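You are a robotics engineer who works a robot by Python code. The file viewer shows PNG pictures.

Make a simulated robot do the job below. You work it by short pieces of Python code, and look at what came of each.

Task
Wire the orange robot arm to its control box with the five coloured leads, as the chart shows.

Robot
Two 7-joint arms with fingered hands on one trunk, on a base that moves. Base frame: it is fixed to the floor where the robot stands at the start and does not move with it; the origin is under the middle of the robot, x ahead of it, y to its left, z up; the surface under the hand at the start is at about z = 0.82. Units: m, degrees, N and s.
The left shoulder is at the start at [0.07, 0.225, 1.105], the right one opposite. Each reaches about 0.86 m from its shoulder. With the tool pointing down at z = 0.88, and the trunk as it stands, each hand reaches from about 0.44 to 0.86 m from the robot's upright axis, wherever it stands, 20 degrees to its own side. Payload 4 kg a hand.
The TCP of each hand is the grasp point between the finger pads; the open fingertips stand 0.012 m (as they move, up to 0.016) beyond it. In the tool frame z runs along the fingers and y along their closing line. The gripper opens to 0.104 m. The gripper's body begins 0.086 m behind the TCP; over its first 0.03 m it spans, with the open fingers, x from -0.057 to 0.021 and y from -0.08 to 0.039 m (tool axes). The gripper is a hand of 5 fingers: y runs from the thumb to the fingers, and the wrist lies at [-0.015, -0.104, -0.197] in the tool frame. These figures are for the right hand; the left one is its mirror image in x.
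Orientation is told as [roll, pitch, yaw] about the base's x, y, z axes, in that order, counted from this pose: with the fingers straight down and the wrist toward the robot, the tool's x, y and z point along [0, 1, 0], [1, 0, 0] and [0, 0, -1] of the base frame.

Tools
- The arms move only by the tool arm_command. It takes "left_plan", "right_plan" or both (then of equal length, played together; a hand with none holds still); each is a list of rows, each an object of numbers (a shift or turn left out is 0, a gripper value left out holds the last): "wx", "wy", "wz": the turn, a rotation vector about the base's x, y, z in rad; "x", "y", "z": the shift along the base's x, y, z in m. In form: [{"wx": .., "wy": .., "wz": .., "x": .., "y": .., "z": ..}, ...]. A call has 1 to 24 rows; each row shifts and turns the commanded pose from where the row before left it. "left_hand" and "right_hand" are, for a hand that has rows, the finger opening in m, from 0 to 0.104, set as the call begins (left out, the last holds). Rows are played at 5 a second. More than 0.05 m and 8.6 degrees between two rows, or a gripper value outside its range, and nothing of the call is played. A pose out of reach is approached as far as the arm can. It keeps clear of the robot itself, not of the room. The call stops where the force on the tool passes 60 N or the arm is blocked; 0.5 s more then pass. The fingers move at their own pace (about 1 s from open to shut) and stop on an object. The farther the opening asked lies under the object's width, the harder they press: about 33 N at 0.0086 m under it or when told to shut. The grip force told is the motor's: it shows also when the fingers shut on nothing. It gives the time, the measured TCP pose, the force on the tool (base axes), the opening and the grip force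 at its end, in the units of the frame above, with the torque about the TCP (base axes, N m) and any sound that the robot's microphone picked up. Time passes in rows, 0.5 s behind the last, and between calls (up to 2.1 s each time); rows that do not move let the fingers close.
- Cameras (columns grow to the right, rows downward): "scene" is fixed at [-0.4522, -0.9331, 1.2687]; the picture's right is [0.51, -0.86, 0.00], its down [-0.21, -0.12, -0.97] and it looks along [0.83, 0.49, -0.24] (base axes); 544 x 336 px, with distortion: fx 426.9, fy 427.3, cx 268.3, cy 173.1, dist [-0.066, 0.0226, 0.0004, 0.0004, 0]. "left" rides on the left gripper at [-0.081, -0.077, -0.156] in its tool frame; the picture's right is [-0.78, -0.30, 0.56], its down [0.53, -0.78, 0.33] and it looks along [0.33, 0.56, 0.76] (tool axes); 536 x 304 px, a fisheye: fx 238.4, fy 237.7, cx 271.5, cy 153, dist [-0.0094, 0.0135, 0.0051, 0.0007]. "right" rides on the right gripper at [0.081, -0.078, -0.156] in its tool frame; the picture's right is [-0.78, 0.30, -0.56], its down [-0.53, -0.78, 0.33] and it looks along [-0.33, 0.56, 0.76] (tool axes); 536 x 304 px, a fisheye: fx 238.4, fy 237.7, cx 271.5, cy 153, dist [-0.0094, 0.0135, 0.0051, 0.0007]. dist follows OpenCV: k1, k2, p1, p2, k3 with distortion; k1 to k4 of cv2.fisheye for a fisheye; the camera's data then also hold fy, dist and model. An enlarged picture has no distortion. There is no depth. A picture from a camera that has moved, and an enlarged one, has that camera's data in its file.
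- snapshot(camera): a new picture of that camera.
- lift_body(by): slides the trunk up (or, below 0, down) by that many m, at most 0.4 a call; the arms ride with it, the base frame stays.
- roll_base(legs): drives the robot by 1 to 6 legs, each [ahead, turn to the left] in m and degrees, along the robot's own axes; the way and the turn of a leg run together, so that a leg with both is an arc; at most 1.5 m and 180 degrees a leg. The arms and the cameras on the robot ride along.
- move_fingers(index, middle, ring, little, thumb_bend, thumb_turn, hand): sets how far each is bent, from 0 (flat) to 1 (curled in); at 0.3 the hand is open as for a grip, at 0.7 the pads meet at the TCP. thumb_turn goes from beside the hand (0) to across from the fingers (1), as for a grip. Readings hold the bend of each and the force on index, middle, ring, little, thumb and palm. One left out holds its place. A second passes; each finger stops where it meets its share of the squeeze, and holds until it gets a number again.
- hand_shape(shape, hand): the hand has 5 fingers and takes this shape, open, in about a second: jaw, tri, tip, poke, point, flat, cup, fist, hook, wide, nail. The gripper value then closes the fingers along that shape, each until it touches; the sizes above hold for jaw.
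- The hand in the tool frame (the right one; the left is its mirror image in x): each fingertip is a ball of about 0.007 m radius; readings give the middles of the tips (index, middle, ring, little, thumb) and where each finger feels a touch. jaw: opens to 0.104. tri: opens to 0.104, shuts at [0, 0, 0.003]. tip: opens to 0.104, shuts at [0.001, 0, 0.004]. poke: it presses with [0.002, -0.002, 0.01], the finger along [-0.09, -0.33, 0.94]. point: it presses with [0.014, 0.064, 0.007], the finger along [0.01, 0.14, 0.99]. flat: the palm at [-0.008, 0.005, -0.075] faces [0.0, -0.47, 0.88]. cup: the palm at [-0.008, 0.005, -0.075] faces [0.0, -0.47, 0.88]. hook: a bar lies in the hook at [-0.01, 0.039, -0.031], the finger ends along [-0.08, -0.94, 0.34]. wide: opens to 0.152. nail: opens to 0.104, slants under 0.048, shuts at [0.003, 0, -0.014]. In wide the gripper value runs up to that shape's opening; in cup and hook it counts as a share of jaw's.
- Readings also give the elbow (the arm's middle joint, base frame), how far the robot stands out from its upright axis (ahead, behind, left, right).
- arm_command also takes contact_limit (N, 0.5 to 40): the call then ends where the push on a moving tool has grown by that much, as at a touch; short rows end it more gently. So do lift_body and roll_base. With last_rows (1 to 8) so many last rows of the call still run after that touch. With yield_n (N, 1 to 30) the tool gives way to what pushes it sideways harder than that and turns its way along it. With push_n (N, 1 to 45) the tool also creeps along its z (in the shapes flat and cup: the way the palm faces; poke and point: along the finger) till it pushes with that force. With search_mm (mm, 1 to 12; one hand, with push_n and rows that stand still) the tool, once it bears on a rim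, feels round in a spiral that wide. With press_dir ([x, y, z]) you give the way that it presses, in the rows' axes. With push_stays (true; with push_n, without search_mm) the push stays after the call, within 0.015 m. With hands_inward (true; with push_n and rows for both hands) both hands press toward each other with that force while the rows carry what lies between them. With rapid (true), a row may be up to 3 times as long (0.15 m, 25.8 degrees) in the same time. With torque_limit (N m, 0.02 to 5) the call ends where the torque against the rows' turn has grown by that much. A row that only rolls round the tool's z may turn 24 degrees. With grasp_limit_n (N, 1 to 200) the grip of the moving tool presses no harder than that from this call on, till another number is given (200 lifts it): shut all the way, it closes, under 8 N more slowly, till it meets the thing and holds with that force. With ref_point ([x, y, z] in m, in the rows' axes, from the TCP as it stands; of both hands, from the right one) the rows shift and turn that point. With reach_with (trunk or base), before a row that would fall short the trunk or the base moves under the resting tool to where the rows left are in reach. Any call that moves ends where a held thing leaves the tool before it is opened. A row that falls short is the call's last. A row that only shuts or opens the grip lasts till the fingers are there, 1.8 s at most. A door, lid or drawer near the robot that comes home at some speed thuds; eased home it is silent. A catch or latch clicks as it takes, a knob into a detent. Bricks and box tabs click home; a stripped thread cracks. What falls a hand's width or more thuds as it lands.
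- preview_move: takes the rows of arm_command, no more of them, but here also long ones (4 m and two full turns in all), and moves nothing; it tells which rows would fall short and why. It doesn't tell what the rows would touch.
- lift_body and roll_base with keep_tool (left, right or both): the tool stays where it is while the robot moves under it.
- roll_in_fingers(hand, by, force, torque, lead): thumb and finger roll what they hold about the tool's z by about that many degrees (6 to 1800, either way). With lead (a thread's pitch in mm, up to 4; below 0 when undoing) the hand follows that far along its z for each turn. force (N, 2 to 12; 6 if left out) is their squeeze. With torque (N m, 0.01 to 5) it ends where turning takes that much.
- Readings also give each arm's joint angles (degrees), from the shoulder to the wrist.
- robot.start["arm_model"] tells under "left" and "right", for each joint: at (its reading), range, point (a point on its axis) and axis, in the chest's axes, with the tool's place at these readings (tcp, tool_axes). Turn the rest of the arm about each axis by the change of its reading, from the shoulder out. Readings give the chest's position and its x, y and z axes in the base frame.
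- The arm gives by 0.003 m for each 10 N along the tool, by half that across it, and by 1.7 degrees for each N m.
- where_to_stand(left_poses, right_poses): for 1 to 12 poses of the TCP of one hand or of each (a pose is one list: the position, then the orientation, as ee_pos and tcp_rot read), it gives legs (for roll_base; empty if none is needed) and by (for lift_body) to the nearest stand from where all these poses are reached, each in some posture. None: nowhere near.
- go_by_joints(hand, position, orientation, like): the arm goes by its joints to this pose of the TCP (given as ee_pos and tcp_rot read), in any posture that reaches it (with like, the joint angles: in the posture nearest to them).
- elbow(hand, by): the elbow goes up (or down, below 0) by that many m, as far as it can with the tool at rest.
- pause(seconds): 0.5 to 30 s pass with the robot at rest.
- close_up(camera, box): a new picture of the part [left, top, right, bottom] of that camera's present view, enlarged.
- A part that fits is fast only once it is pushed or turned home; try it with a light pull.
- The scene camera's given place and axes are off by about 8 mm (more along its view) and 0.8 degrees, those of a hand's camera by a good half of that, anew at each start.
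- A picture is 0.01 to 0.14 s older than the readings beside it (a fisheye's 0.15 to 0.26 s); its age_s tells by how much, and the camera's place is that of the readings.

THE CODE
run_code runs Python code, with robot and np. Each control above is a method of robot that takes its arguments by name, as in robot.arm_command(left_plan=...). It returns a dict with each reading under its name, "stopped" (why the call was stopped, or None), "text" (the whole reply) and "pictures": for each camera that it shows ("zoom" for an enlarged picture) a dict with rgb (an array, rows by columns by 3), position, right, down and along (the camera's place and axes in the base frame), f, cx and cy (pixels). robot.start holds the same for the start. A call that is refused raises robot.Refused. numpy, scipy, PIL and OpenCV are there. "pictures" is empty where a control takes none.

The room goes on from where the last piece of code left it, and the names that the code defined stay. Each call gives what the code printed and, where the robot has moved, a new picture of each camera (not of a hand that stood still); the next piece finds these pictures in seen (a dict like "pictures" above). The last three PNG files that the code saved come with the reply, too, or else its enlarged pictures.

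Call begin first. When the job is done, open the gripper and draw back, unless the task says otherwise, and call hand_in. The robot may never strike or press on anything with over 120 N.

Request:
begin()

```text
The code runs in /workdir/runs/start0.
time: 0.0
left_ee_pos: [0.5985, 0.125, 1.1265]
left_tcp_rot: [0.0, 0.0, 0.0]
left_wrist_force: [0.3, 0.5, -0.2]
left_torque: [-0.02, 0.0, 0.0]
left_opening: 0.1031
left_grip_force: 0.1
left_shape: jaw
left_bend: [0.3, 0.3, 0.3, 0.3, 0.3, 0.97]
left_finger forces: [0.0, 0.1, 0.0, 0.0, 0.1, 0.0]
left_fingertips: [[-0.006, 0.0578, 0.0034], [0.0112, 0.0588, 0.0038], [0.028, 0.0598, 0.0002], [0.0422, 0.0571, -0.0192], [0.0001, -0.0586, 0.0018]]
left_joint angles: [85.3, 18.9, -39.9, 89.2, 45.4, -115.2, 41.8]
left_elbow: [0.3858, 0.3184, 1.0942]
right_ee_pos: [0.4902, -0.3641, 1.1513]
right_tcp_rot: [0.0, 0.0, 0.0]
right_wrist_force: [-0.1, -0.3, -0.3]
right_torque: [-0.04, -0.02, -0.01]
right_opening: 0.1038
right_grip_force: 0.0
right_shape: jaw
right_bend: [0.3, 0.3, 0.3, 0.3, 0.3, 0.97]
right_finger forces: [0.1, 0.0, 0.1, 0.0, 0.1, 0.0]
right_fingertips: [[0.0065, 0.058, 0.0032], [-0.01, 0.0582, 0.0041], [-0.0285, 0.0593, -0.0003], [-0.0434, 0.0571, -0.0191], [0.001, -0.0586, 0.002]]
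right_joint angles: [-5.1, 123.0, 26.0, 103.6, 110.3, -65.4, 28.2]
right_elbow: [0.1048, -0.498, 1.2889]
trunk travel left (down, up): [-0.6, 0.34]
robot x, y, heading: [-0.0022, -0.002, 0.3]
stands out: [0.674, 0.27, 0.397, 0.576]
chest position: [-0.0009, 0.0007, 1.1047]
chest axes: [[1.0, 0.0, -0.0002], [0.0, 1.0, 0.0001], [0.0002, -0.0001, 1.0]]
at 0 s; pictures: scene, right, left
```

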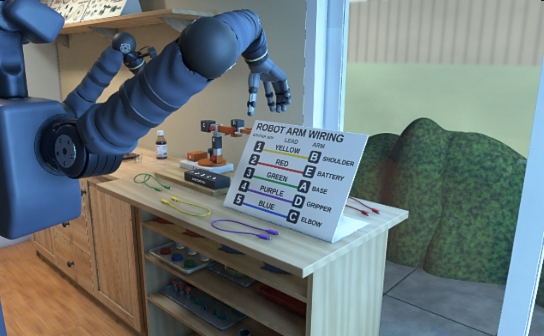

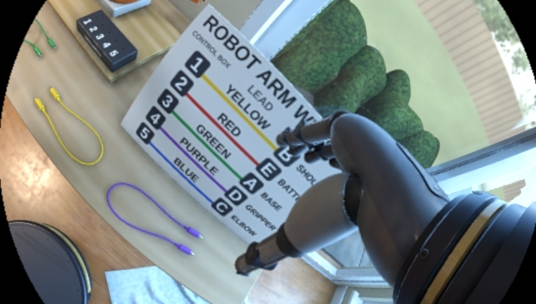

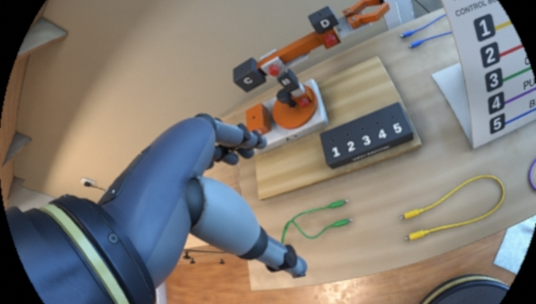

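```python
import numpy as np, cv2, json
from PIL import Image
print(robot.start.keys())
for k,v in robot.start['pictures'].items():
    print(k,{a:(b if a!='rgb' else b.shape) for a,b in v.items()})
print(robot.start['arm_model'])
r=robot.close_up(camera='scene',box=[120,100,420,280])
Image.fromarray(r['pictures']['zoom']['rgb']).save('a.png')
print(r['text'])
print({a:(b if a!='rgb' else b.shape) for a,b in r['pictures']['zoom'].items()})
r=robot.close_up(camera='left',box=[220,0,440,180])
Image.fromarray(r['pictures']['zoom']['rgb']).save('b.png')
r=robot.close_up(camera='scene',box=[170,110,270,200])
Image.fromarray(r['pictures']['zoom']['rgb']).save('c.png')
```

```text
dict_keys(['stopped', 'text', 'time', 'left_ee_pos', 'left_tcp_rot', 'left_wrist_force', 'left_torque', 'left_opening', 'left_grip_force', 'left_shape', 'left_bend', 'left_finger forces', 'left_fingertips', 'left_joint angles', 'left_elbow', 'right_ee_pos', 'right_tcp_rot', 'right_wrist_force', 'right_torque', 'right_opening', 'right_grip_force', 'right_shape', 'right_bend', 'right_finger forces', 'right_fingertips', 'right_joint angles', 'right_elbow', 'trunk travel left (down, up)', 'robot x, y, heading', 'stands out', 'chest position', 'chest axes', 'pictures', 'arm_model'])
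scene {'position': array([-0.4522, -0.9331,  1.2687]), 'right': array([ 0.5103, -0.86  ,  0.    ]), 'down': array([-0.2098, -0.1245, -0.9698]), 'along': array([ 0.834 ,  0.4948, -0.2439]), 'f': 426.9, 'cx': 268.3, 'cy': 173.1, 'fy': 427.3, 'dist': array([-0.066 ,  0.0226,  0.0004,  0.0004,  0.    ]), 'model': 'radial', 'age_s': 0.104, 'rgb': (336, 544, 3)}
right {'position': array([ 0.412 , -0.2834,  1.3062]), 'right': array([ 0.2957, -0.7769,  0.5558]), 'down': array([-0.7773, -0.5339, -0.3327]), 'along': array([ 0.5552, -0.3337, -0.7618]), 'f': 238.4, 'cx': 271.5, 'cy': 153.0, 'fy': 237.7, 'dist': array([-0.0094,  0.0135,  0.0051,  0.0007]), 'model': 'fisheye', 'age_s': 0.244, 'rgb': (304, 536, 3)}
left {'position': array([0.5214, 0.0438, 1.2822]), 'right': array([-0.2961, -0.7761, -0.5568]), 'down': array([-0.7766,  0.535 , -0.3326]), 'along': array([ 0.5561,  0.3339, -0.7611]), 'f': 238.4, 'cx': 271.5, 'cy': 153.0, 'fy': 237.7, 'dist': array([-0.0094,  0.0135,  0.0051,  0.0007]), 'model': 'fisheye', 'age_s': 0.258, 'rgb': (304, 536, 3)}
{'left': {'at': [85.31, 18.92, -39.93, 89.17, 45.41, -115.17, 41.76], 'range': [[-66.0, 170.0], [-23.0, 147.0], [-147.0, 147.0], [2.0, 144.0], [-164.0, 164.0], [-115.0, 115.0], [-172.0, 172.0]], 'point': [[0.0698, 0.1551, 0.0001], [0.0698, 0.2251, 0.0001], [0.1631, 0.2572, -0.0076], [0.3863, 0.3199, -0.0105], [0.4332, 0.2669, 0.0618], [0.493, 0.1399, 0.2191], [0.5261, 0.1399, 0.1752]], 'axis': [[0.0, -1.0, 0.0001], [0.0815, 0.0001, 0.9967], [-0.9428, -0.3242, 0.0771], [0.1954, -0.7255, -0.6599], [-0.2835, 0.6024, -0.7462], [-0.5314, -0.7464, -0.4007], [-0.6019, -0.0001, 0.7986]], 'slides': [False, False, False, False, False, False, False], 'tcp': [0.5975, 0.1249, 0.0219], 'tool_axes': [[-0.0006, 1.0, -0.0003], [1.0, 0.0006, 0.0001], [0.0001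, -0.0003, -1.0]]}, 'right': {'at': [-5.14, 123.04, 26.04, 103.63, 110.29, -65.43, 28.21], 'range': [[-66.0, 170.0], [-23.0, 147.0], [-147.0, 147.0], [2.0, 144.0], [-164.0, 164.0], [-115.0, 115.0], [-172.0, 172.0]], 'point': [[0.0698, -0.1549, 0.0001], [0.0698, -0.2249, 0.0001], [0.0746, -0.3079, 0.0539], [0.1044, -0.4967, 0.185], [0.1981, -0.4692, 0.2119], [0.3857, -0.3786, 0.2435], [0.4188, -0.3786, 0.1996]], 'axis': [[0.0, -1.0, 0.0001], [-0.996, 0.0, 0.0893], [0.0487, -0.8383, 0.5431], [-0.37, 0.4899, 0.7894], [0.8902, 0.4301, 0.1503], [0.3777, -0.8811, 0.2846], [0.6019, 0.0, -0.7986]], 'slides': [False, False, False, False, False, False, False], 'tcp': [0.4902, -0.3636, 0.0463], 'tool_axes': [[-0.0002, 1.0, -0.0001], [1.0, 0.0002, 0.0001], [0.0001, -0.0001, -1.0]]}}
1.79 times; it has an f, cx and cy of its own
{'position': array([-0.4522, -0.9331,  1.2687]), 'right': array([ 0.5103, -0.86  ,  0.    ]), 'down': array([-0.2098, -0.1245, -0.9698]), 'along': array([ 0.834 ,  0.4948, -0.2439]), 'f': 765.2, 'cx': 268.9, 'cy': 135.7, 'age_s': 0.104, 'rgb': (333, 544, 3)}
at 0 s; pictures: a.png, b.png, c.png
```

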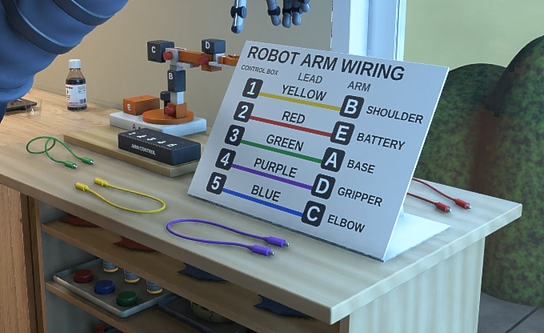

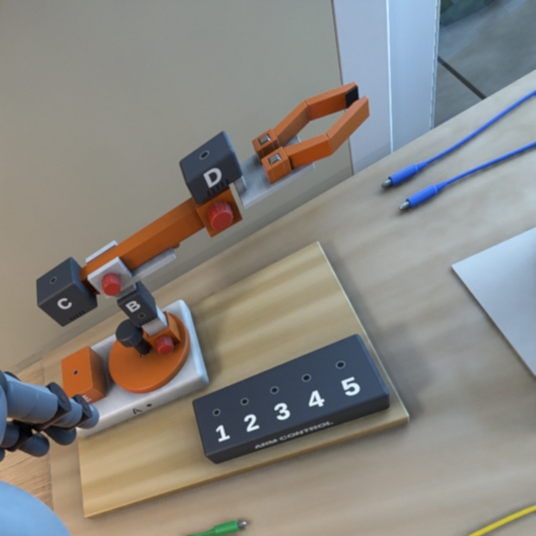

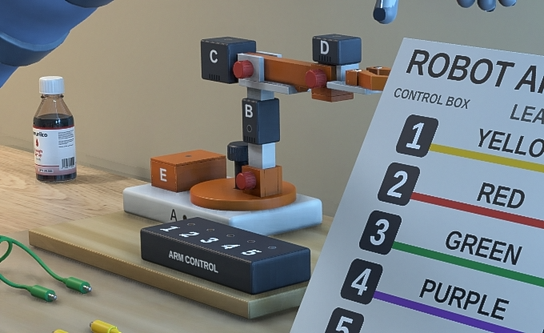

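```python
from scipy.spatial.transform import Rotation as Rot
from scipy.optimize import least_squares
import pickle, copy
R0=np.array([[0,1,0],[1,0,0],[0,0,-1.]]).T
def rpy2R(rpy): return Rot.from_euler('xyz',rpy,degrees=True).as_matrix()@R0
def R2rpy(R): return Rot.from_matrix(R@R0.T).as_euler('xyz',degrees=True)
def ray(p,uv):
    u,v=uv
    x=(u-p['cx'])/p['f']; y=(v-p['cy'])/p.get('fy',p['f'])
    m=p.get('model')
    if m=='fisheye':
        td=np.hypot(x,y); th=td; k=p['dist']
        for _ in range(20):
            th=td/(1+k[0]*th**2+k[1]*th**4+k[2]*th**6+k[3]*th**8)
        s=np.sin(th)/max(td,1e-9); d=np.array([x*s,y*s,np.cos(th)])
    elif m=='radial':
        q=cv2.undistortPoints(np.array([[[x,y]]],float),np.eye(3),np.array(p['dist']))[0,0]; d=np.array([q[0],q[1],1.])
    else: d=np.array([x,y,1.])
    d=d[0]*p['right']+d[1]*p['down']+d[2]*p['along']
    return np.array(p['position']),d/np.linalg.norm(d)
def proj(p,X):
    X=np.array(X,float)-p['position']
    x,y,z=X@p['right'],X@p['down'],X@p['along']
    m=p.get('model')
    if m=='fisheye':
        r=np.hypot(x,y); th=np.arctan2(r,z); k=p['dist']
        td=th*(1+k[0]*th**2+k[1]*th**4+k[2]*th**6+k[3]*th**8); a,b=x/r*td,y/r*td
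    elif m=='radial':
        k=p['dist']; a,b=x/z,y/z; r2=a*a+b*b; s=1+k[0]*r2+k[1]*r2*r2
        a,b=a*s+2*k[2]*a*b+k[3]*(r2+2*a*a), b*s+k[2]*(r2+2*b*b)+2*k[3]*a*b
    else: a,b=x/z,y/z
    return np.array([p['cx']+p['f']*a,p['cy']+p.get('fy',p['f'])*b])
def onz(p,uv,z):
    o,d=ray(p,uv); return o+d*(z-o[2])/d[2]
def tri(obs):
    A=np.zeros((3,3)); b=np.zeros(3)
    for p,uv in obs:
        o,d=ray(p,uv); M=np.eye(3)-np.outer(d,d); A+=M; b+=M@o
    X=np.linalg.solve(A,b)
    return X,[np.round(proj(p,X)-uv,1) for p,uv in obs]
np.set_printoptions(precision=4,suppress=True,linewidth=150)
def zoom(cam,box,name=None):
    r=robot.close_up(camera=cam,box=[int(b) for b in box]); p=r['pictures']['zoom']
    if name: Image.fromarray(p['rgb']).save(name)
    return p
S=robot.start['pictures']
zs=zoom('scene',[170,110,270,200]); zl=zoom('left',[220,0,440,180])
for n,a,b in [('C',(226,42),(53,281)),('D',(338,37),(204,155)),('5',(274,249),(341,364)),('1',(184,223),(217,411)),('A',(185,217),(150,405)),('B',(250,136),(141,316)),('boardc',(29,232),(85,517))]:
    print(n,tri([(zs,a),(zl,b)]))
zoom('left',[270,160,370,260],'a.png')
zoom('left',[380,160,520,260],'b.png')
zoom('scene',[320,180,400,230],'c.png')
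```

```text
C (array([0.8776, 0.1382, 1.0548]), [array([-1. ,  0.8]), array([-0.2, -1.7])])
D (array([ 0.8494, -0.0256,  1.0704]), [array([-2.9,  3.8]), array([-0.6, -7.5])])
5 (array([ 0.727 , -0.0335,  0.882 ]), [array([-0.9,  0.5]), array([ 0.2, -1.2])])
1 (array([0.7474, 0.0893, 0.8904]), [array([ 3.9, -1.6]), array([-0.7,  3.9])])
A (array([0.8203, 0.1547, 0.8721]), [array([ 0.4, -0.2]), array([-0.1,  0.3])])
B (array([0.8629, 0.0968, 0.9594]), [array([ 0., -0.]), array([ 0. , -0.1])])
boardc (array([0.7434, 0.3052, 0.8527]), [array([ 3.8, -0.1]), array([-1.1,  2.9])])
at 0 s; pictures: a.png, b.png, c.png
```

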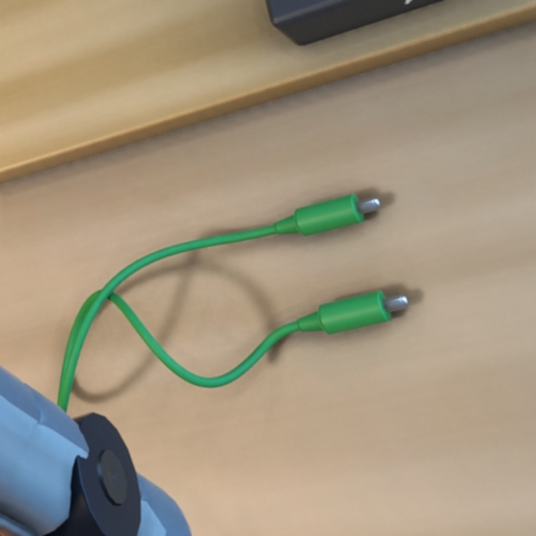

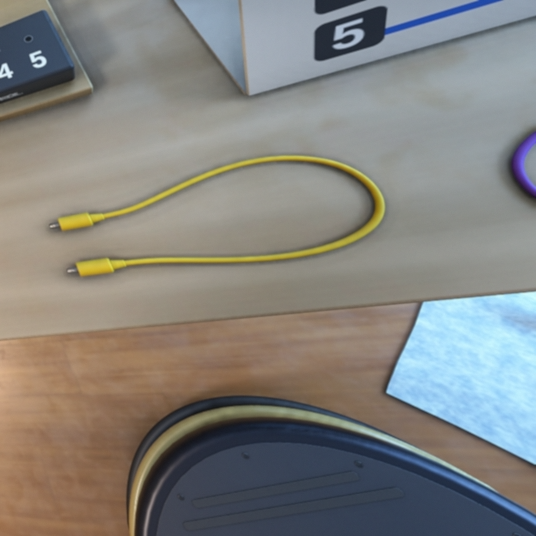

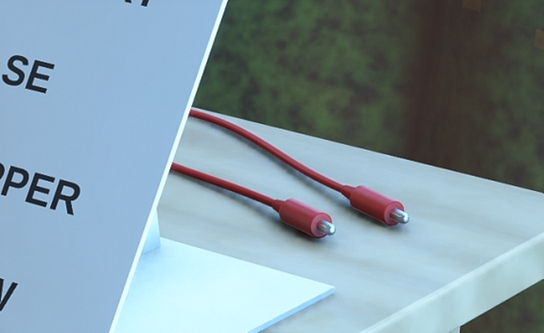

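```python
import time
L=S['left']; Rr=S['right']; Sc=S['scene']
for n,uv in [('edge1',(248,291)),('edge2',(400,270)),('edge3',(480,250)),('g1',(338,204)),('g2',(341,223)),('y1',(411,214)),('y2',(416,235)),('ybend',(503,195)),('b1',(407,34)),('b2',(416,44)),('chartFL',(472,148)),('chartBL',(431,74))]:
    print(n,onz(L,uv,0.82))
for n,uv in [('tabFR',(303,267)),('tabBR',(408,211)),('tabFL',(95,184)),('p1',(272,232)),('p2',(264,237)),('r1',(364,213)),('r2',(375,211)),('chartFR',(331,243)),('chartBR',(369,223)),('chartFL',(223,204)),('bottle',(162,159))]:
    print(n,onz(Sc,uv,0.82))
for n,uv in [('p1',(194,233)),('p2',(185,250)),('pb',(108,195)),('chartFL',(121,125)),('y1',(55,94)),('y2',(40,104))]:
    print(n,onz(Rr,uv,0.82))
print('chartTL',tri([(Sc,(256,121)),(Rr,(208,2))]))
print('chartFL',tri([(Sc,(223,204)),(Rr,(121,125)),(L,(472,148))]))
print('y1',tri([(Rr,(55,94)),(L,(411,214))]))
Image.fromarray(Sc['rgb']).resize((1088,672),Image.LANCZOS).save('a.png')
Image.fromarray(Rr['rgb']).resize((1072,608),Image.LANCZOS).save('b.png')
Image.fromarray(L['rgb']).resize((1072,608),Image.LANCZOS).save('c.png')
```

```text
edge1 [0.5601 0.4333 0.82  ]
edge2 [0.4837 0.0938 0.82  ]
edge3 [ 0.4408 -0.0512  0.82  ]
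g1 [0.6584 0.1493 0.82  ]
g2 [0.62 0.16 0.82]
y1 [0.567  0.0307 0.82  ]
y2 [0.5278 0.0403 0.82  ]
ybend [ 0.4981 -0.1392  0.82  ]
b1 [ 0.9266 -0.2248  0.82  ]
b2 [ 0.8833 -0.2175  0.82  ]
chartFL [ 0.6049 -0.14    0.82  ]
chartBL [ 0.7898 -0.1819  0.82  ]
tabFR [ 0.3608 -0.5437  0.82  ]
tabBR [ 0.883  -0.6612  0.82  ]
tabFL [0.5812 0.4765 0.82  ]
p1 [ 0.5094 -0.3746  0.82  ]
p2 [ 0.4673 -0.374   0.82  ]
r1 [ 0.7932 -0.5448  0.82  ]
r2 [ 0.8295 -0.5692  0.82  ]
chartFR [ 0.5218 -0.5459  0.82  ]
chartBR [ 0.715  -0.5862  0.82  ]
chartFL [ 0.64   -0.1086  0.82  ]
bottle [1.0595 0.58   0.82  ]
p1 [ 0.4879 -0.3983  0.82  ]
p2 [ 0.447  -0.3955  0.82  ]
pb [ 0.4659 -0.2094  0.82  ]
chartFL [ 0.6039 -0.1487  0.82  ]
y1 [0.5703 0.0269 0.82  ]
y2 [0.5316 0.0382 0.82  ]
chartTL (array([ 0.7359, -0.1831,  1.0933]), [array([ 0.6, -0.3]), array([-1.3,  0.2])])
chartFL (array([ 0.6015, -0.1419,  0.8313]), [array([1.1, 1.5]), array([-3. , -3.2]), array([ 2.8, -1.3])])
y1 (array([0.5694, 0.0299, 0.8162]), [array([-0.8,  0.5]), array([-0.2, -1.2])])
at 0 s; pictures: a.png, b.png, c.png
```

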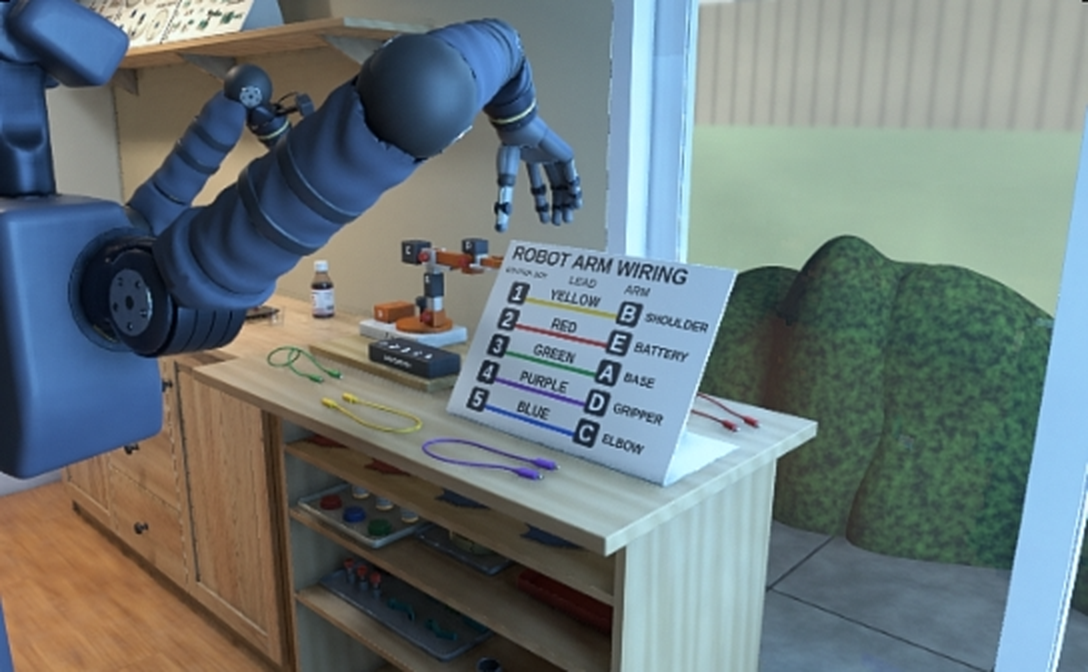

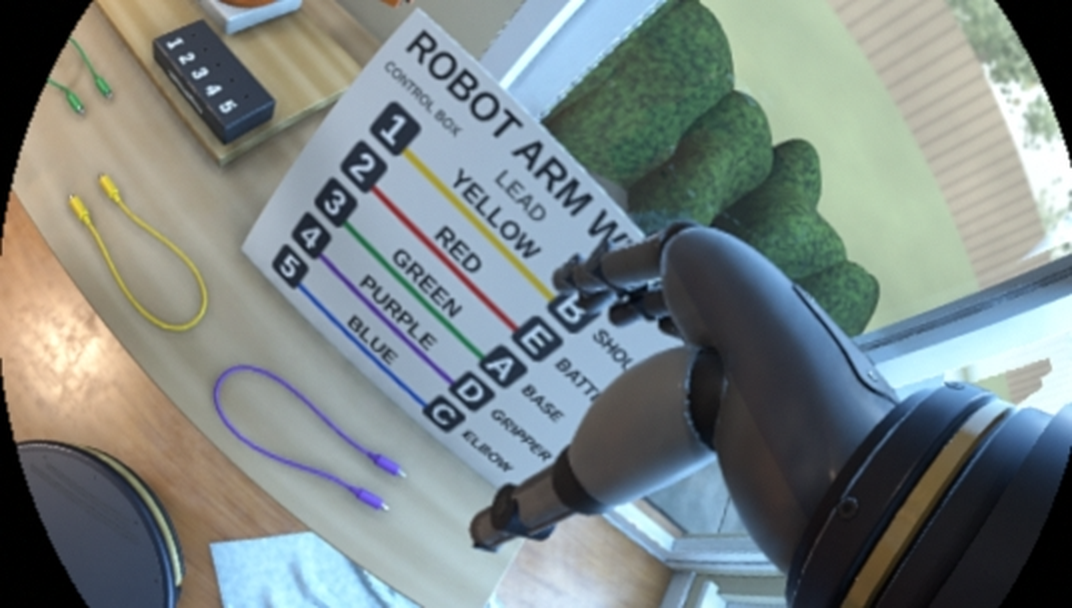

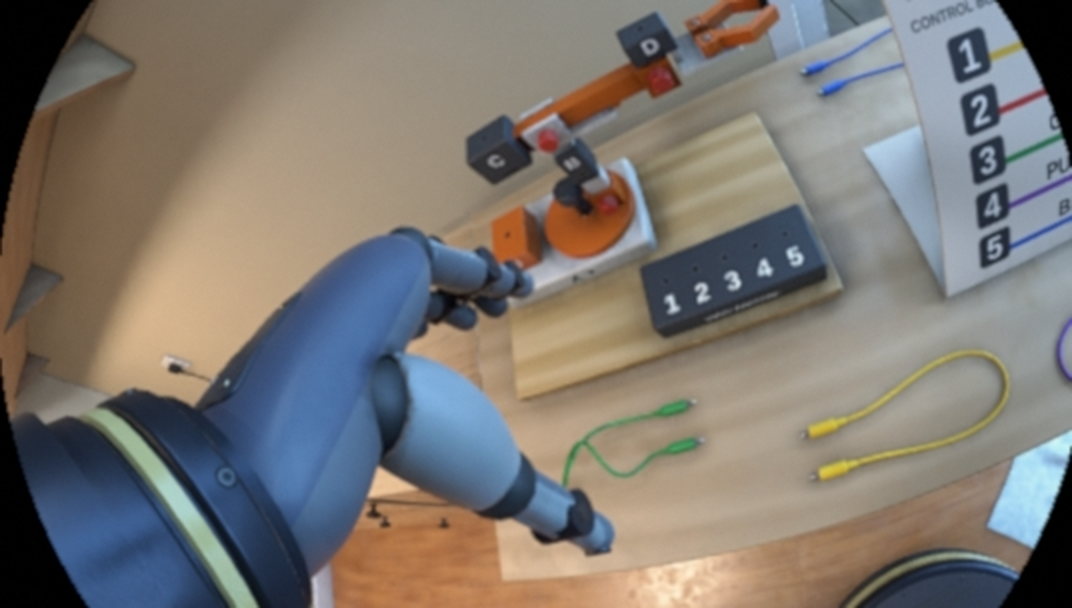

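```python
st={}
def upd(r):
    for k,v in r.items():
        if k not in('pictures','text'): st[k]=v
    return r
upd(robot.start)
def pose(h): return np.array(st[h+'_ee_pos'],float), rpy2R(st[h+'_tcp_rot'])
def brief(h):
    print(h,'p',st[h+'_ee_pos'],'r',st[h+'_tcp_rot'],'F',st[h+'_wrist_force'],'op',st[h+'_opening'],'gf',st[h+'_grip_force'],'ff',st[h+'_finger forces'],'stop',st.get('stopped'))
def grip(h,o,n=1,**kw):
    r=upd(robot.arm_command(**{h+'_plan':[{'x':0.}]*n,h+'_hand':float(o)},**kw)); return r
ims=[]
for sh in ['nail','tip','tri']:
    r=upd(robot.hand_shape(shape=sh,hand='right'))
    print(sh,st['right_bend'],st['right_fingertips'])
    for o in [0.025,0.011,0.0]:
        r=grip('right',o)
        print(o,st['right_opening'],st['right_bend'],st['right_fingertips'])
        if o==0.011:
            a=zoom('scene',[235,55,305,125])['rgb']; b=zoom('right',[200,100,380,280])['rgb']
            ims.append(np.hstack([cv2.resize(a,(536,536)),cv2.resize(b,(536,536))]))
for i,n in enumerate('abc'): Image.fromarray(ims[i]).save(n+'.png')
print(r['text'])
```

```text
nail [0.31, 0.9, 0.92, 0.92, 0.3, 0.97] [[0.0003, 0.0576, 0.004], [-0.0088, -0.0038, -0.0422], [-0.0247, -0.0086, -0.0499], [-0.0366, -0.0089, -0.0557], [0.001, -0.0586, 0.002]]
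0.025 0.025 [0.72, 0.94, 0.95, 0.97, 0.5, 1.0] [[0.0028, 0.0173, -0.0139], [-0.0092, -0.0035, -0.0467], [-0.0248, -0.0068, -0.0564], [-0.036, -0.0081, -0.0624], [0.0021, -0.0195, -0.0155]]
0.011 0.0113 [0.74, 0.93, 0.95, 0.96, 0.5, 1.0] [[0.003, 0.0123, -0.0126], [-0.0092, -0.0035, -0.0467], [-0.0247, -0.0064, -0.0554], [-0.036, -0.0081, -0.0624], [0.0023, -0.014, -0.0149]]
0.0 0.0 [0.76, 0.93, 0.95, 0.96, 0.51, 1.0] [[0.0042, 0.0045, -0.0137], [-0.0092, -0.0035, -0.0467], [-0.0247, -0.007, -0.0559], [-0.036, -0.0081, -0.0624], [0.0014, -0.007, -0.0148]]
tip [0.32, 0.93, 0.95, 0.97, 0.34, 0.98] [[0.0002, 0.0561, 0.0033], [-0.0092, -0.0035, -0.0467], [-0.024, -0.0081, -0.0549], [-0.036, -0.0081, -0.0624], [0.0014, -0.0555, 0.0032]]
0.025 0.021 [0.63, 0.93, 0.95, 0.96, 0.62, 1.0] [[-0.0003, 0.0161, 0.0038], [-0.0092, -0.0035, -0.0467], [-0.0253, -0.0083, -0.0558], [-0.0373, -0.0077, -0.0622], [-0.0005, -0.0168, 0.0015]]
0.011 0.0126 [0.69, 0.93, 0.96, 0.97, 0.66, 1.0] [[0.0011, 0.0093, 0.0025], [-0.0092, -0.0035, -0.0467], [-0.0253, -0.0083, -0.0558], [-0.0369, -0.0083, -0.062], [0.0, -0.0096, 0.0021]]
0.0 0.0 [0.7, 0.95, 0.97, 0.98, 0.7, 1.0] [[0.0016, 0.0037, 0.0044], [-0.0092, -0.0042, -0.0495], [-0.0255, -0.0076, -0.0576], [-0.0355, -0.0083, -0.064], [-0.0025, -0.0039, 0.0033]]
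tri [0.35, 0.36, 0.96, 0.97, 0.34, 0.99] [[0.0073, 0.0511, 0.0055], [-0.0091, 0.0508, 0.0042], [-0.0251, -0.0072, -0.0562], [-0.036, -0.0079, -0.0628], [-0.0009, -0.0513, 0.0044]]
0.025 0.0247 [0.61, 0.61, 0.95, 0.96, 0.61, 1.0] [[0.0076, 0.0189, 0.0045], [-0.0092, 0.019, 0.0031], [-0.0252, -0.0071, -0.0552], [-0.0373, -0.0076, -0.0618], [-0.0001, -0.0179, 0.0022]]
0.011 0.0114 [0.69, 0.69, 0.96, 0.96, 0.66, 1.0] [[0.0077, 0.0099, 0.0026], [-0.0101, 0.0097, 0.0031], [-0.0248, -0.0066, -0.0559], [-0.0351, -0.0085, -0.0618], [0.0008, -0.0068, 0.0001]]
0.0 0.0003 [0.7, 0.71, 0.95, 0.96, 0.7, 1.0] [[0.0086, 0.0028, 0.0044], [-0.0083, 0.0028, 0.0038], [-0.0248, -0.0066, -0.0559], [-0.0351, -0.0085, -0.0618], [0.0004, -0.0048, 0.0033]]
time: 15.2
left_ee_pos: [0.5985, 0.125, 1.1265]
left_tcp_rot: [0.0, 0.0, 0.0]
left_wrist_force: [-0.3, -0.1, 0.4]
left_mean force: [-0.12, -0.21, 0.0]
left_torque: [0.01, -0.01, -0.02]
left_opening: 0.1031
left_grip_force: 0.1
left_shape: jaw
left_bend: [0.3, 0.3, 0.3, 0.3, 0.3, 0.97]
left_finger forces: [0.0, 0.1, 0.1, 0.0, 0.0, 0.0]
left_fingertips: [[-0.006, 0.0578, 0.0034], [0.0112, 0.0588, 0.0038], [0.028, 0.0598, 0.0002], [0.0422, 0.0571, -0.0192], [0.0001, -0.0586, 0.0018]]
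left_joint angles: [85.3, 18.9, -39.9, 89.2, 45.4, -115.2, 41.8]
left_elbow: [0.3858, 0.3184, 1.0942]
right_ee_pos: [0.4901, -0.3641, 1.1513]
right_tcp_rot: [0.0, 0.0, 0.0]
right_wrist_force: [0.5, -0.7, 0.2]
right_mean force: [-0.02, 0.23, 0.01]
right_torque: [-0.01, 0.01, -0.01]
right_opening: 0.0003
right_grip_force: 32.6
right_shape: tri
right_bend: [0.7, 0.71, 0.95, 0.96, 0.7, 1.0]
right_finger forces: [0.0, 0.0, 0.0, 0.0, 0.0, 0.0]
right_fingertips: [[0.0086, 0.0028, 0.0044], [-0.0083, 0.0028, 0.0038], [-0.0248, -0.0066, -0.0559], [-0.0351, -0.0085, -0.0618], [0.0004, -0.0048, 0.0033]]
right_joint angles: [-5.1, 123.0, 26.0, 103.6, 110.3, -65.4, 28.2]
right_elbow: [0.1048, -0.498, 1.2889]
right joints allow a turn about the tool's z of: [100.0, -120.0]
trunk travel left (down, up): [-0.6, 0.34]
robot x, y, heading: [-0.0022, -0.002, 0.3]
stands out: [0.674, 0.27, 0.397, 0.576]
chest position: [-0.0009, 0.0007, 1.1047]
chest axes: [[1.0, 0.0, -0.0002], [0.0, 1.0, 0.0001], [0.0002, -0.0001, 1.0]]
at 15 s; pictures: scene, right, a.png, b.png, c.png
```

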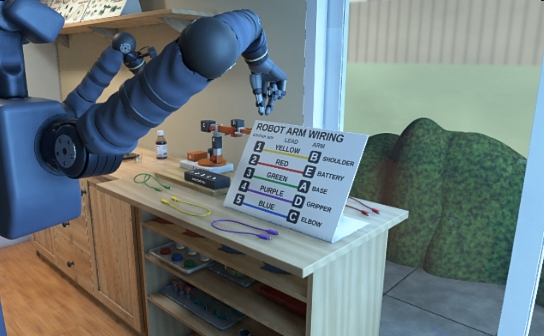

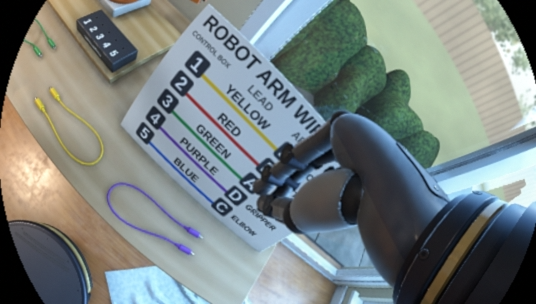

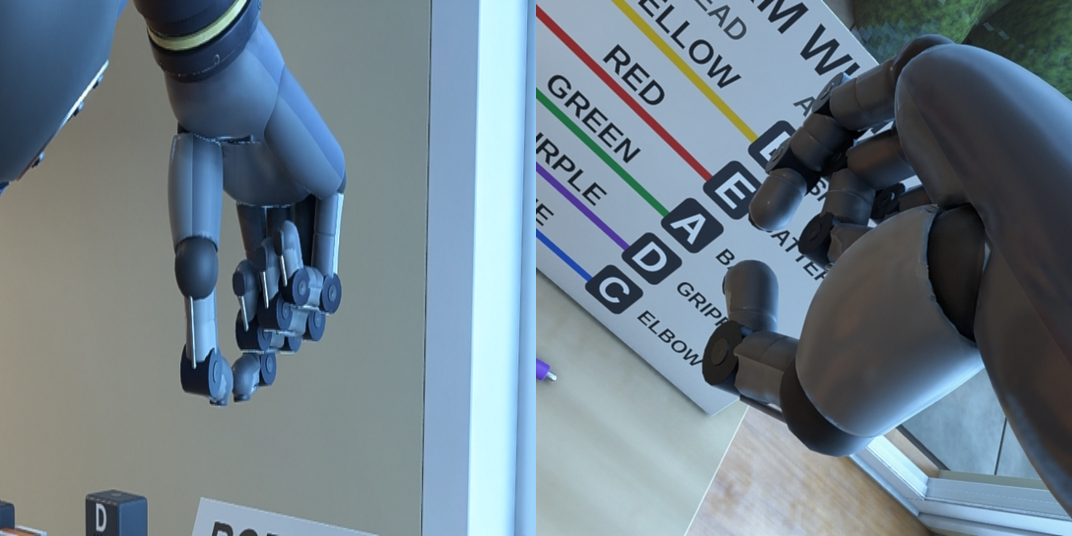

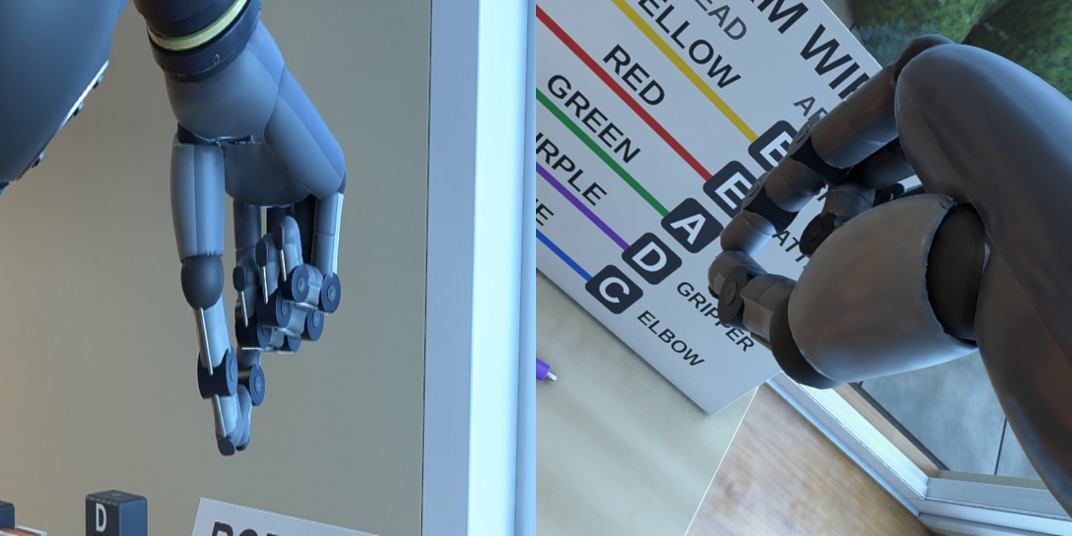

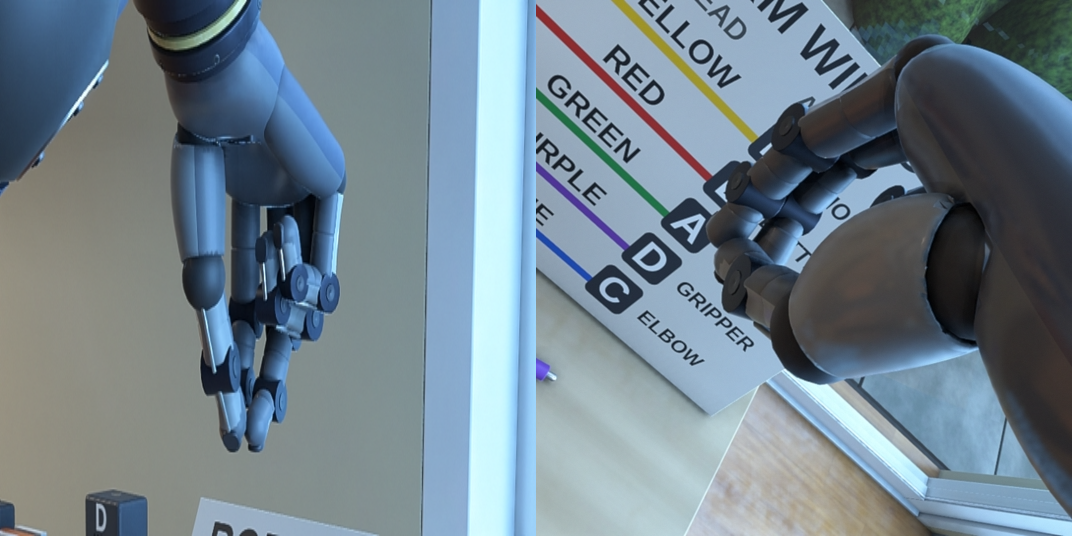

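```python
AM=robot.start['arm_model']
def fk(h,q,chest=None):
    m=AM[h]; pts=[np.array(p) for p in m['point']]; ax=[np.array(a)/np.linalg.norm(a) for a in m['axis']]
    R=np.eye(3); t=np.zeros(3); out=[]; axs=[]
    for i in range(7):
        out.append(R@pts[i]+t); axs.append(R@ax[i])
        Ri=Rot.from_rotvec(ax[i]*np.radians(q[i]-m['at'][i])).as_matrix()
        t=R@(pts[i]-Ri@pts[i])+t; R=R@Ri
    p=R@np.array(m['tcp'])+t; Rt=R@np.array(m['tool_axes']).T
    if chest is None: chest=(np.array(st['chest position']),np.array(st['chest axes']).T)
    c,Rc=chest
    return Rc@p+c,Rc@Rt,[Rc@o+c for o in out],[Rc@a for a in axs]
def ik(h,p,R,q0,chest=None,it=80,margin=3):
    q=np.array(q0,float); rg=np.array(AM[h]['range']); lo,hi=rg[:,0]+margin,rg[:,1]-margin
    q=np.clip(q,lo,hi)
    for _ in range(it):
        pp,RR,o,a=fk(h,q,chest)
        e=np.r_[p-pp,0.25*Rot.from_matrix(R@RR.T).as_rotvec()]
        if np.linalg.norm(e)<2e-4: break
        J=np.array([np.r_[np.cross(a[i],pp-o[i]),0.25*a[i]] for i in range(7)]).T
        free=np.ones(7,bool)
        for _ in range(3):
            Jf=J*free; dq=Jf.T@np.linalg.solve(Jf@Jf.T+1e-4*np.eye(6),e)
            bad=((q<=lo+1e-6)&(dq<0))|((q>=hi-1e-6)&(dq>0))
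            if not (bad&free).any(): break
            free&=~bad
        s=np.abs(dq).max()
        if s>0.3: dq*=0.3/s
        q=np.clip(q+np.degrees(dq),lo,hi)
    return q,np.linalg.norm(e)
def rows_to(p0,Ra,p1,Rb,step=0.035,ang=7.0,n=None):
    d=np.array(p1)-p0; w=Rot.from_matrix(Rb@Ra.T).as_rotvec()
    if n is None: n=int(max(1,np.ceil(np.linalg.norm(d)/step),np.ceil(np.degrees(np.linalg.norm(w))/ang)))
    return [dict(x=float(d[0]/n),y=float(d[1]/n),z=float(d[2]/n),wx=float(w[0]/n),wy=float(w[1]/n),wz=float(w[2]/n)) for _ in range(n)]
PIC={}
def play(h,rows,**kw):
    r=None
    for i in range(0,len(rows),24):
        r=upd(robot.arm_command(**{h+'_plan':rows[i:i+24]},**kw))
        PIC.update(r['pictures'])
        if r['stopped']: print('STOPPED',r['stopped']); break
    return r
def prev(h,p,R):
    p0,Ra=pose(h); return robot.preview_move(**{h+'_plan':rows_to(p0,Ra,p,R,n=1)})['text']
def move(h,p=None,R=None,step=0.035,ang=7.0,quiet=False,**kw):
    p0,Ra=pose(h)
    if p is None: p=p0
    if R is None: R=Ra
    r=play(h,rows_to(p0,Ra,p,R,step,ang),**kw)
    p1,R1=pose(h); ep=np.linalg.norm(p1-p); er=np.degrees(Rot.from_matrix(R1@R.T).magnitude())
    if not quiet or ep>0.003 or er>1.5: print(h,'at',p1,np.round(R2rpy(R1),1),'err %.4f %.1f'%(ep,er),'F',st[h+'_wrist_force'],'q',st[h+'_joint angles'])
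    return r
for h in ['left','right']:
    p,R,o,a=fk(h,st[h+'_joint angles']); print(p,R2rpy(R),o[3],o[5])
print(prev('right',np.array([0.6,-0.45,1.25]),rpy2R([0,-20,0])))
zoom('right',[0,180,200,304],'a.png')
print(onz(Rr,(90,285),0.3),onz(Rr,(107,272),0),onz(Rr,(160,267),0),onz(Rr,(210,300),0))
```

```text
[0.5965 0.1254 1.1266] [-0.0408  0.0006  0.0484] [0.3854 0.3205 1.0941] [0.492  0.1405 1.3238]
[ 0.4894 -0.3632  1.151 ] [ 0.0632 -0.0376 -0.0195] [ 0.1034 -0.4962  1.2895] [ 0.3848 -0.3784  1.3481]
every row is in reach
right fingertips at the last pose, as now bent (base frame): [[0.604, -0.441, 1.247], [0.604, -0.459, 1.248], [0.575, -0.475, 1.3], [0.572, -0.486, 1.305], [0.597, -0.45, 1.247]]
[ 0.171  -0.2269  0.3   ] [ 0.2047 -0.2611  0.    ] [ 0.3602 -0.4979  0.    ] [ 0.296  -0.8251  0.    ]
at 15 s; pictures: scene, a.png
```

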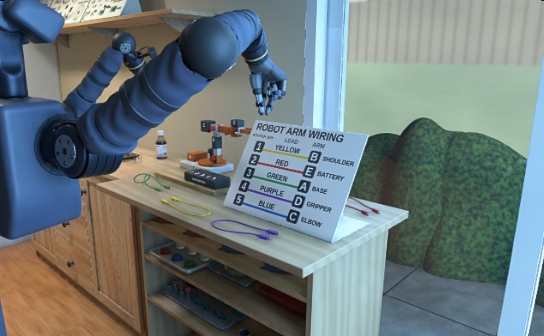

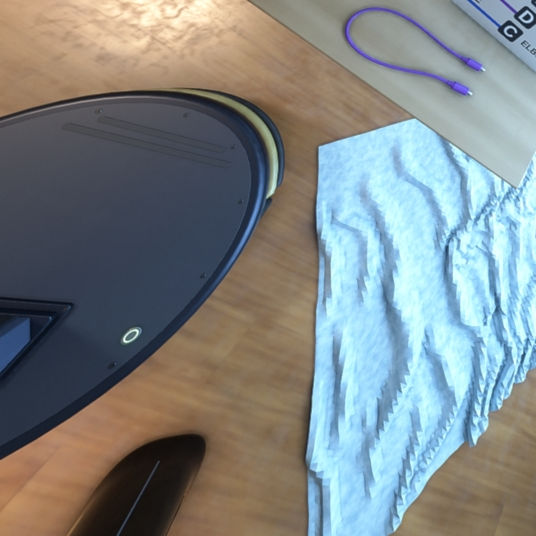

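```python
upd(robot.hand_shape(shape='tip',hand='right')); upd(robot.hand_shape(shape='tip',hand='left'))
CAMN={}
for h in ['left','right']:
    p=S[h]; P,R=np.array(robot.start[h+'_ee_pos']),rpy2R(robot.start[h+'_tcp_rot'])
    Rc=R.T@np.array([p['right'],p['down'],p['along']]).T
    u,s_,vt=np.linalg.svd(Rc); Rc=u@vt
    CAMN[h]=(R.T@(p['position']-P),Rc); print(h,CAMN[h])
print(prev('right',np.array([0.75,-0.5,1.27]),rpy2R([0,0,0])))
print(prev('right',np.array([0.55,-0.7,1.25]),rpy2R([0,0,-40])))
r=move('right',np.array([0.72,-0.5,1.27]),rpy2R([0,0,0]))
```

```text
left (array([-0.0812, -0.0771, -0.1557]), array([[-0.7761,  0.535 ,  0.3339],
       [-0.2961, -0.7766,  0.5561],
       [ 0.5568,  0.3327,  0.7611]]))
right (array([ 0.0807, -0.0782, -0.1549]), array([[-0.7769, -0.5339, -0.3337],
       [ 0.2957, -0.7773,  0.5552],
       [-0.5558,  0.3327,  0.7618]]))
right hand would fall short: row 1 (row 1: joint 2 at its end (1 is at the shoulder); short by 0.107 m and 0.0 degrees; no clear posture reaches the last pose from here; it does with the base 0.1 m ahead and 0.0 to the left and the trunk moved by 0.15; with reach_with the robot looks for a place from which the rows are in reach)
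right fingertips at the last pose, as now bent (base frame): [[0.808, -0.5, 1.268], [0.746, -0.509, 1.317], [0.743, -0.525, 1.326], [0.742, -0.536, 1.332], [0.691, -0.5, 1.269]]
right hand would fall short: row 1 (row 1: the arm is stretched; short by 0.033 m and 4.0 degrees; the last pose is in reach with the trunk moved by 0.2 m; with reach_with the robot looks for a place from which the rows are in reach)
right fingertips at the last pose, as now bent (base frame): [[0.595, -0.737, 1.248], [0.541, -0.704, 1.297], [0.529, -0.714, 1.306], [0.521, -0.722, 1.312], [0.505, -0.662, 1.249]]
right at [ 0.6551 -0.4619  1.2366] [0.  0.  0.1] err 0.0823 0.1 F [0.1, 0.6, -1.1] q [-47.8, 147.1, 51.8, 24.4, 124.4, -80.4, -13.1]
at 21 s; pictures: scene, right
```

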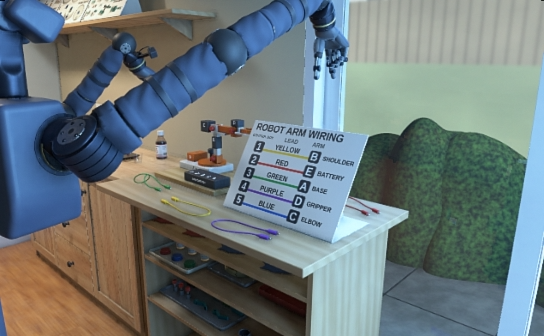

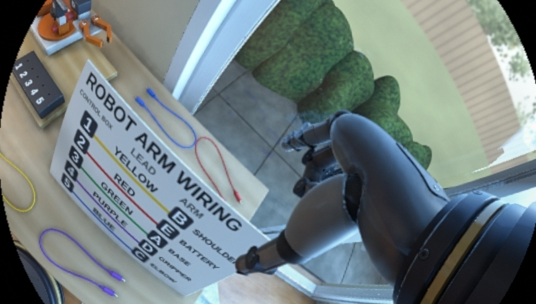

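```python
p=PIC['right']
for n,uv in [('b1',(150,91)),('b2',(140,101)),('bbend',(192,146)),('rbend',(203,138)),('r1',(237,195)),('tabBR',(269,190)),('tabB',(160,85))]:
    print(n,onz(p,uv,0.82))
print('chartTL',tri([(Sc,(256,121)),(Rr,(208,2)),(p,(87,59))]))
print('chartTR',tri([(Sc,(368,135)),(p,(270,239))]))
zb=zoom('right',[120,70,280,230],'a.png')
r=upd(robot.lift_body(by=0.2)); print(r['text'])
```

```text
Traceback (most recent call last):
  File "code7", line 2, in <module>
    p=PIC['right']
      ~~~^^^^^^^^^
KeyError: 'right'
at 21 s; pictures: none, as the robot has not moved
```

```python
p=seen['right']
for n,uv in [('b1',(150,91)),('b2',(140,101)),('bbend',(192,146)),('rbend',(203,138)),('r1',(237,195)),('tabBR',(269,190)),('tabB',(160,85))]:
    print(n,onz(p,uv,0.82))
print('chartTL',tri([(Sc,(256,121)),(Rr,(208,2)),(p,(87,59))]))
print('chartTR',tri([(Sc,(368,135)),(p,(270,239))]))
zb=zoom('right',[120,70,280,230],'a.png')
r=upd(robot.lift_body(by=0.2)); print(r['text'])
```

```text
b1 [ 0.9343 -0.2245  0.82  ]
b2 [ 0.8905 -0.2217  0.82  ]
bbend [ 0.8663 -0.4105  0.82  ]
rbend [ 0.9054 -0.425   0.82  ]
r1 [ 0.8136 -0.5813  0.82  ]
tabBR [ 0.8786 -0.6672  0.82  ]
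tabB [ 0.9698 -0.2349  0.82  ]
chartTL (array([ 0.7457, -0.1805,  1.0898]), [array([1.5, 0.4]), array([-0.4, -1. ]), array([-2.3,  0.2])])
chartTR (array([ 0.6717, -0.5746,  1.0824]), [array([-2.5,  1.5]), array([ 5.1, -0.2])])
time: 26.5
left_ee_pos: [0.5992, 0.1257, 1.3259]
left_tcp_rot: [0.0, 0.1, 0.0]
left_wrist_force: [0.0, -0.2, 0.0]
left_torque: [0.05, 0.02, 0.0]
left_opening: 0.102
left_grip_force: 0.1
left_shape: tip
left_bend: [0.31, 0.93, 0.95, 0.96, 0.3, 0.97]
left_finger forces: [0.0, 0.1, 0.0, 0.0, 0.1, 0.0]
left_fingertips: [[0.0004, 0.0571, 0.0029], [0.0091, -0.0029, -0.0471], [0.0251, -0.0068, -0.055], [0.0371, -0.0082, -0.0619], [-0.0001, -0.0596, 0.0022]]
left_joint angles: [85.3, 18.9, -40.0, 89.2, 45.4, -115.1, 41.8]
left_elbow: [0.3873, 0.3213, 1.2928]
right_ee_pos: [0.655, -0.4628, 1.4355]
right_tcp_rot: [0.0, 0.1, 0.0]
right_wrist_force: [-0.4, -0.1, -0.1]
right_torque: [0.03, -0.03, 0.0]
right_opening: 0.0965
right_grip_force: 0.0
right_shape: tip
right_bend: [0.3, 0.93, 0.95, 0.96, 0.35, 0.97]
right_finger forces: [0.1, 0.0, 0.0, 0.0, 0.0, 0.1]
right_fingertips: [[-0.0001, 0.0582, 0.0023], [-0.0091, -0.0043, -0.0472], [-0.0248, -0.0066, -0.0559], [-0.036, -0.0074, -0.0621], [-0.0006, -0.0587, 0.0003]]
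right_joint angles: [-48.3, 146.3, 56.0, 25.0, 120.4, -80.9, -12.4]
right_elbow: [0.2883, -0.3929, 1.4863]
trunk travel left (down, up): [-0.8, 0.14]
robot x, y, heading: [-0.0022, -0.002, 0.3]
stands out: [0.722, 0.27, 0.397, 0.525]
chest position: [-0.0001, 0.0, 1.3053]
chest axes: [[1.0, 0.0, -0.0006], [0.0, 1.0, 0.0002], [0.0006, -0.0002, 1.0]]
at 27 s; pictures: scene, right, left, a.png
```

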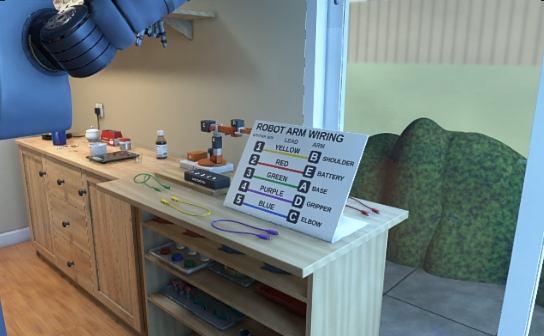

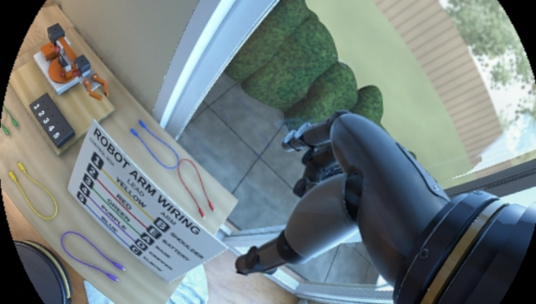

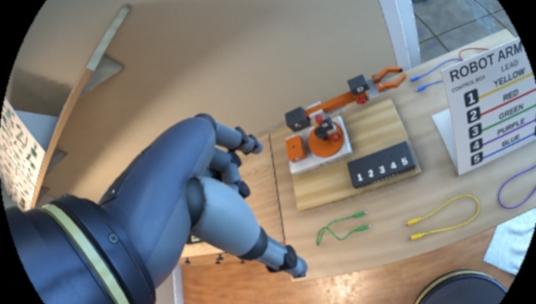

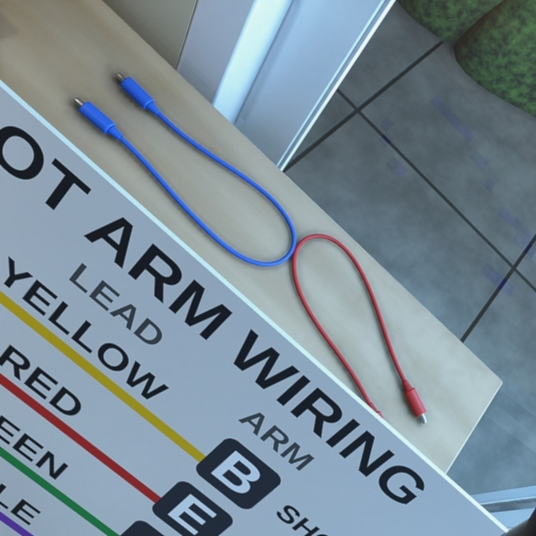

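```python
def safe_move(h,p=None,R=None,**kw):
    p0,Ra=pose(h)
    if p is None: p=p0
    if R is None: R=Ra
    p=np.array(p,float)
    t=prev(h,p,R)
    if not t.startswith('every row is in reach'):
        print('NOT MOVED:',t.split('\n')[0]); return None
    return move(h,p,R,**kw)
def snap(c):
    return robot.snapshot(camera=c)['pictures'][c]
def save(p,name,s=2):
    im=p['rgb'] if isinstance(p,dict) else p
    Image.fromarray(im).resize((int(im.shape[1]*s),int(im.shape[0]*s)),Image.LANCZOS).save(name)
safe_move('right',[0.42,-0.55,1.3],rpy2R([0,10,-25]))
pf=snap('right'); save(pf,'a.png')
```

```text
right at [ 0.4205 -0.5504  1.3014] [  0.4   9.8 -25. ] err 0.0015 0.4 F [0.0, 0.7, -0.4] q [-3.0, 95.3, 35.5, 94.0, 84.3, -98.2, 28.5]
at 33 s; pictures: scene, right, a.png
```

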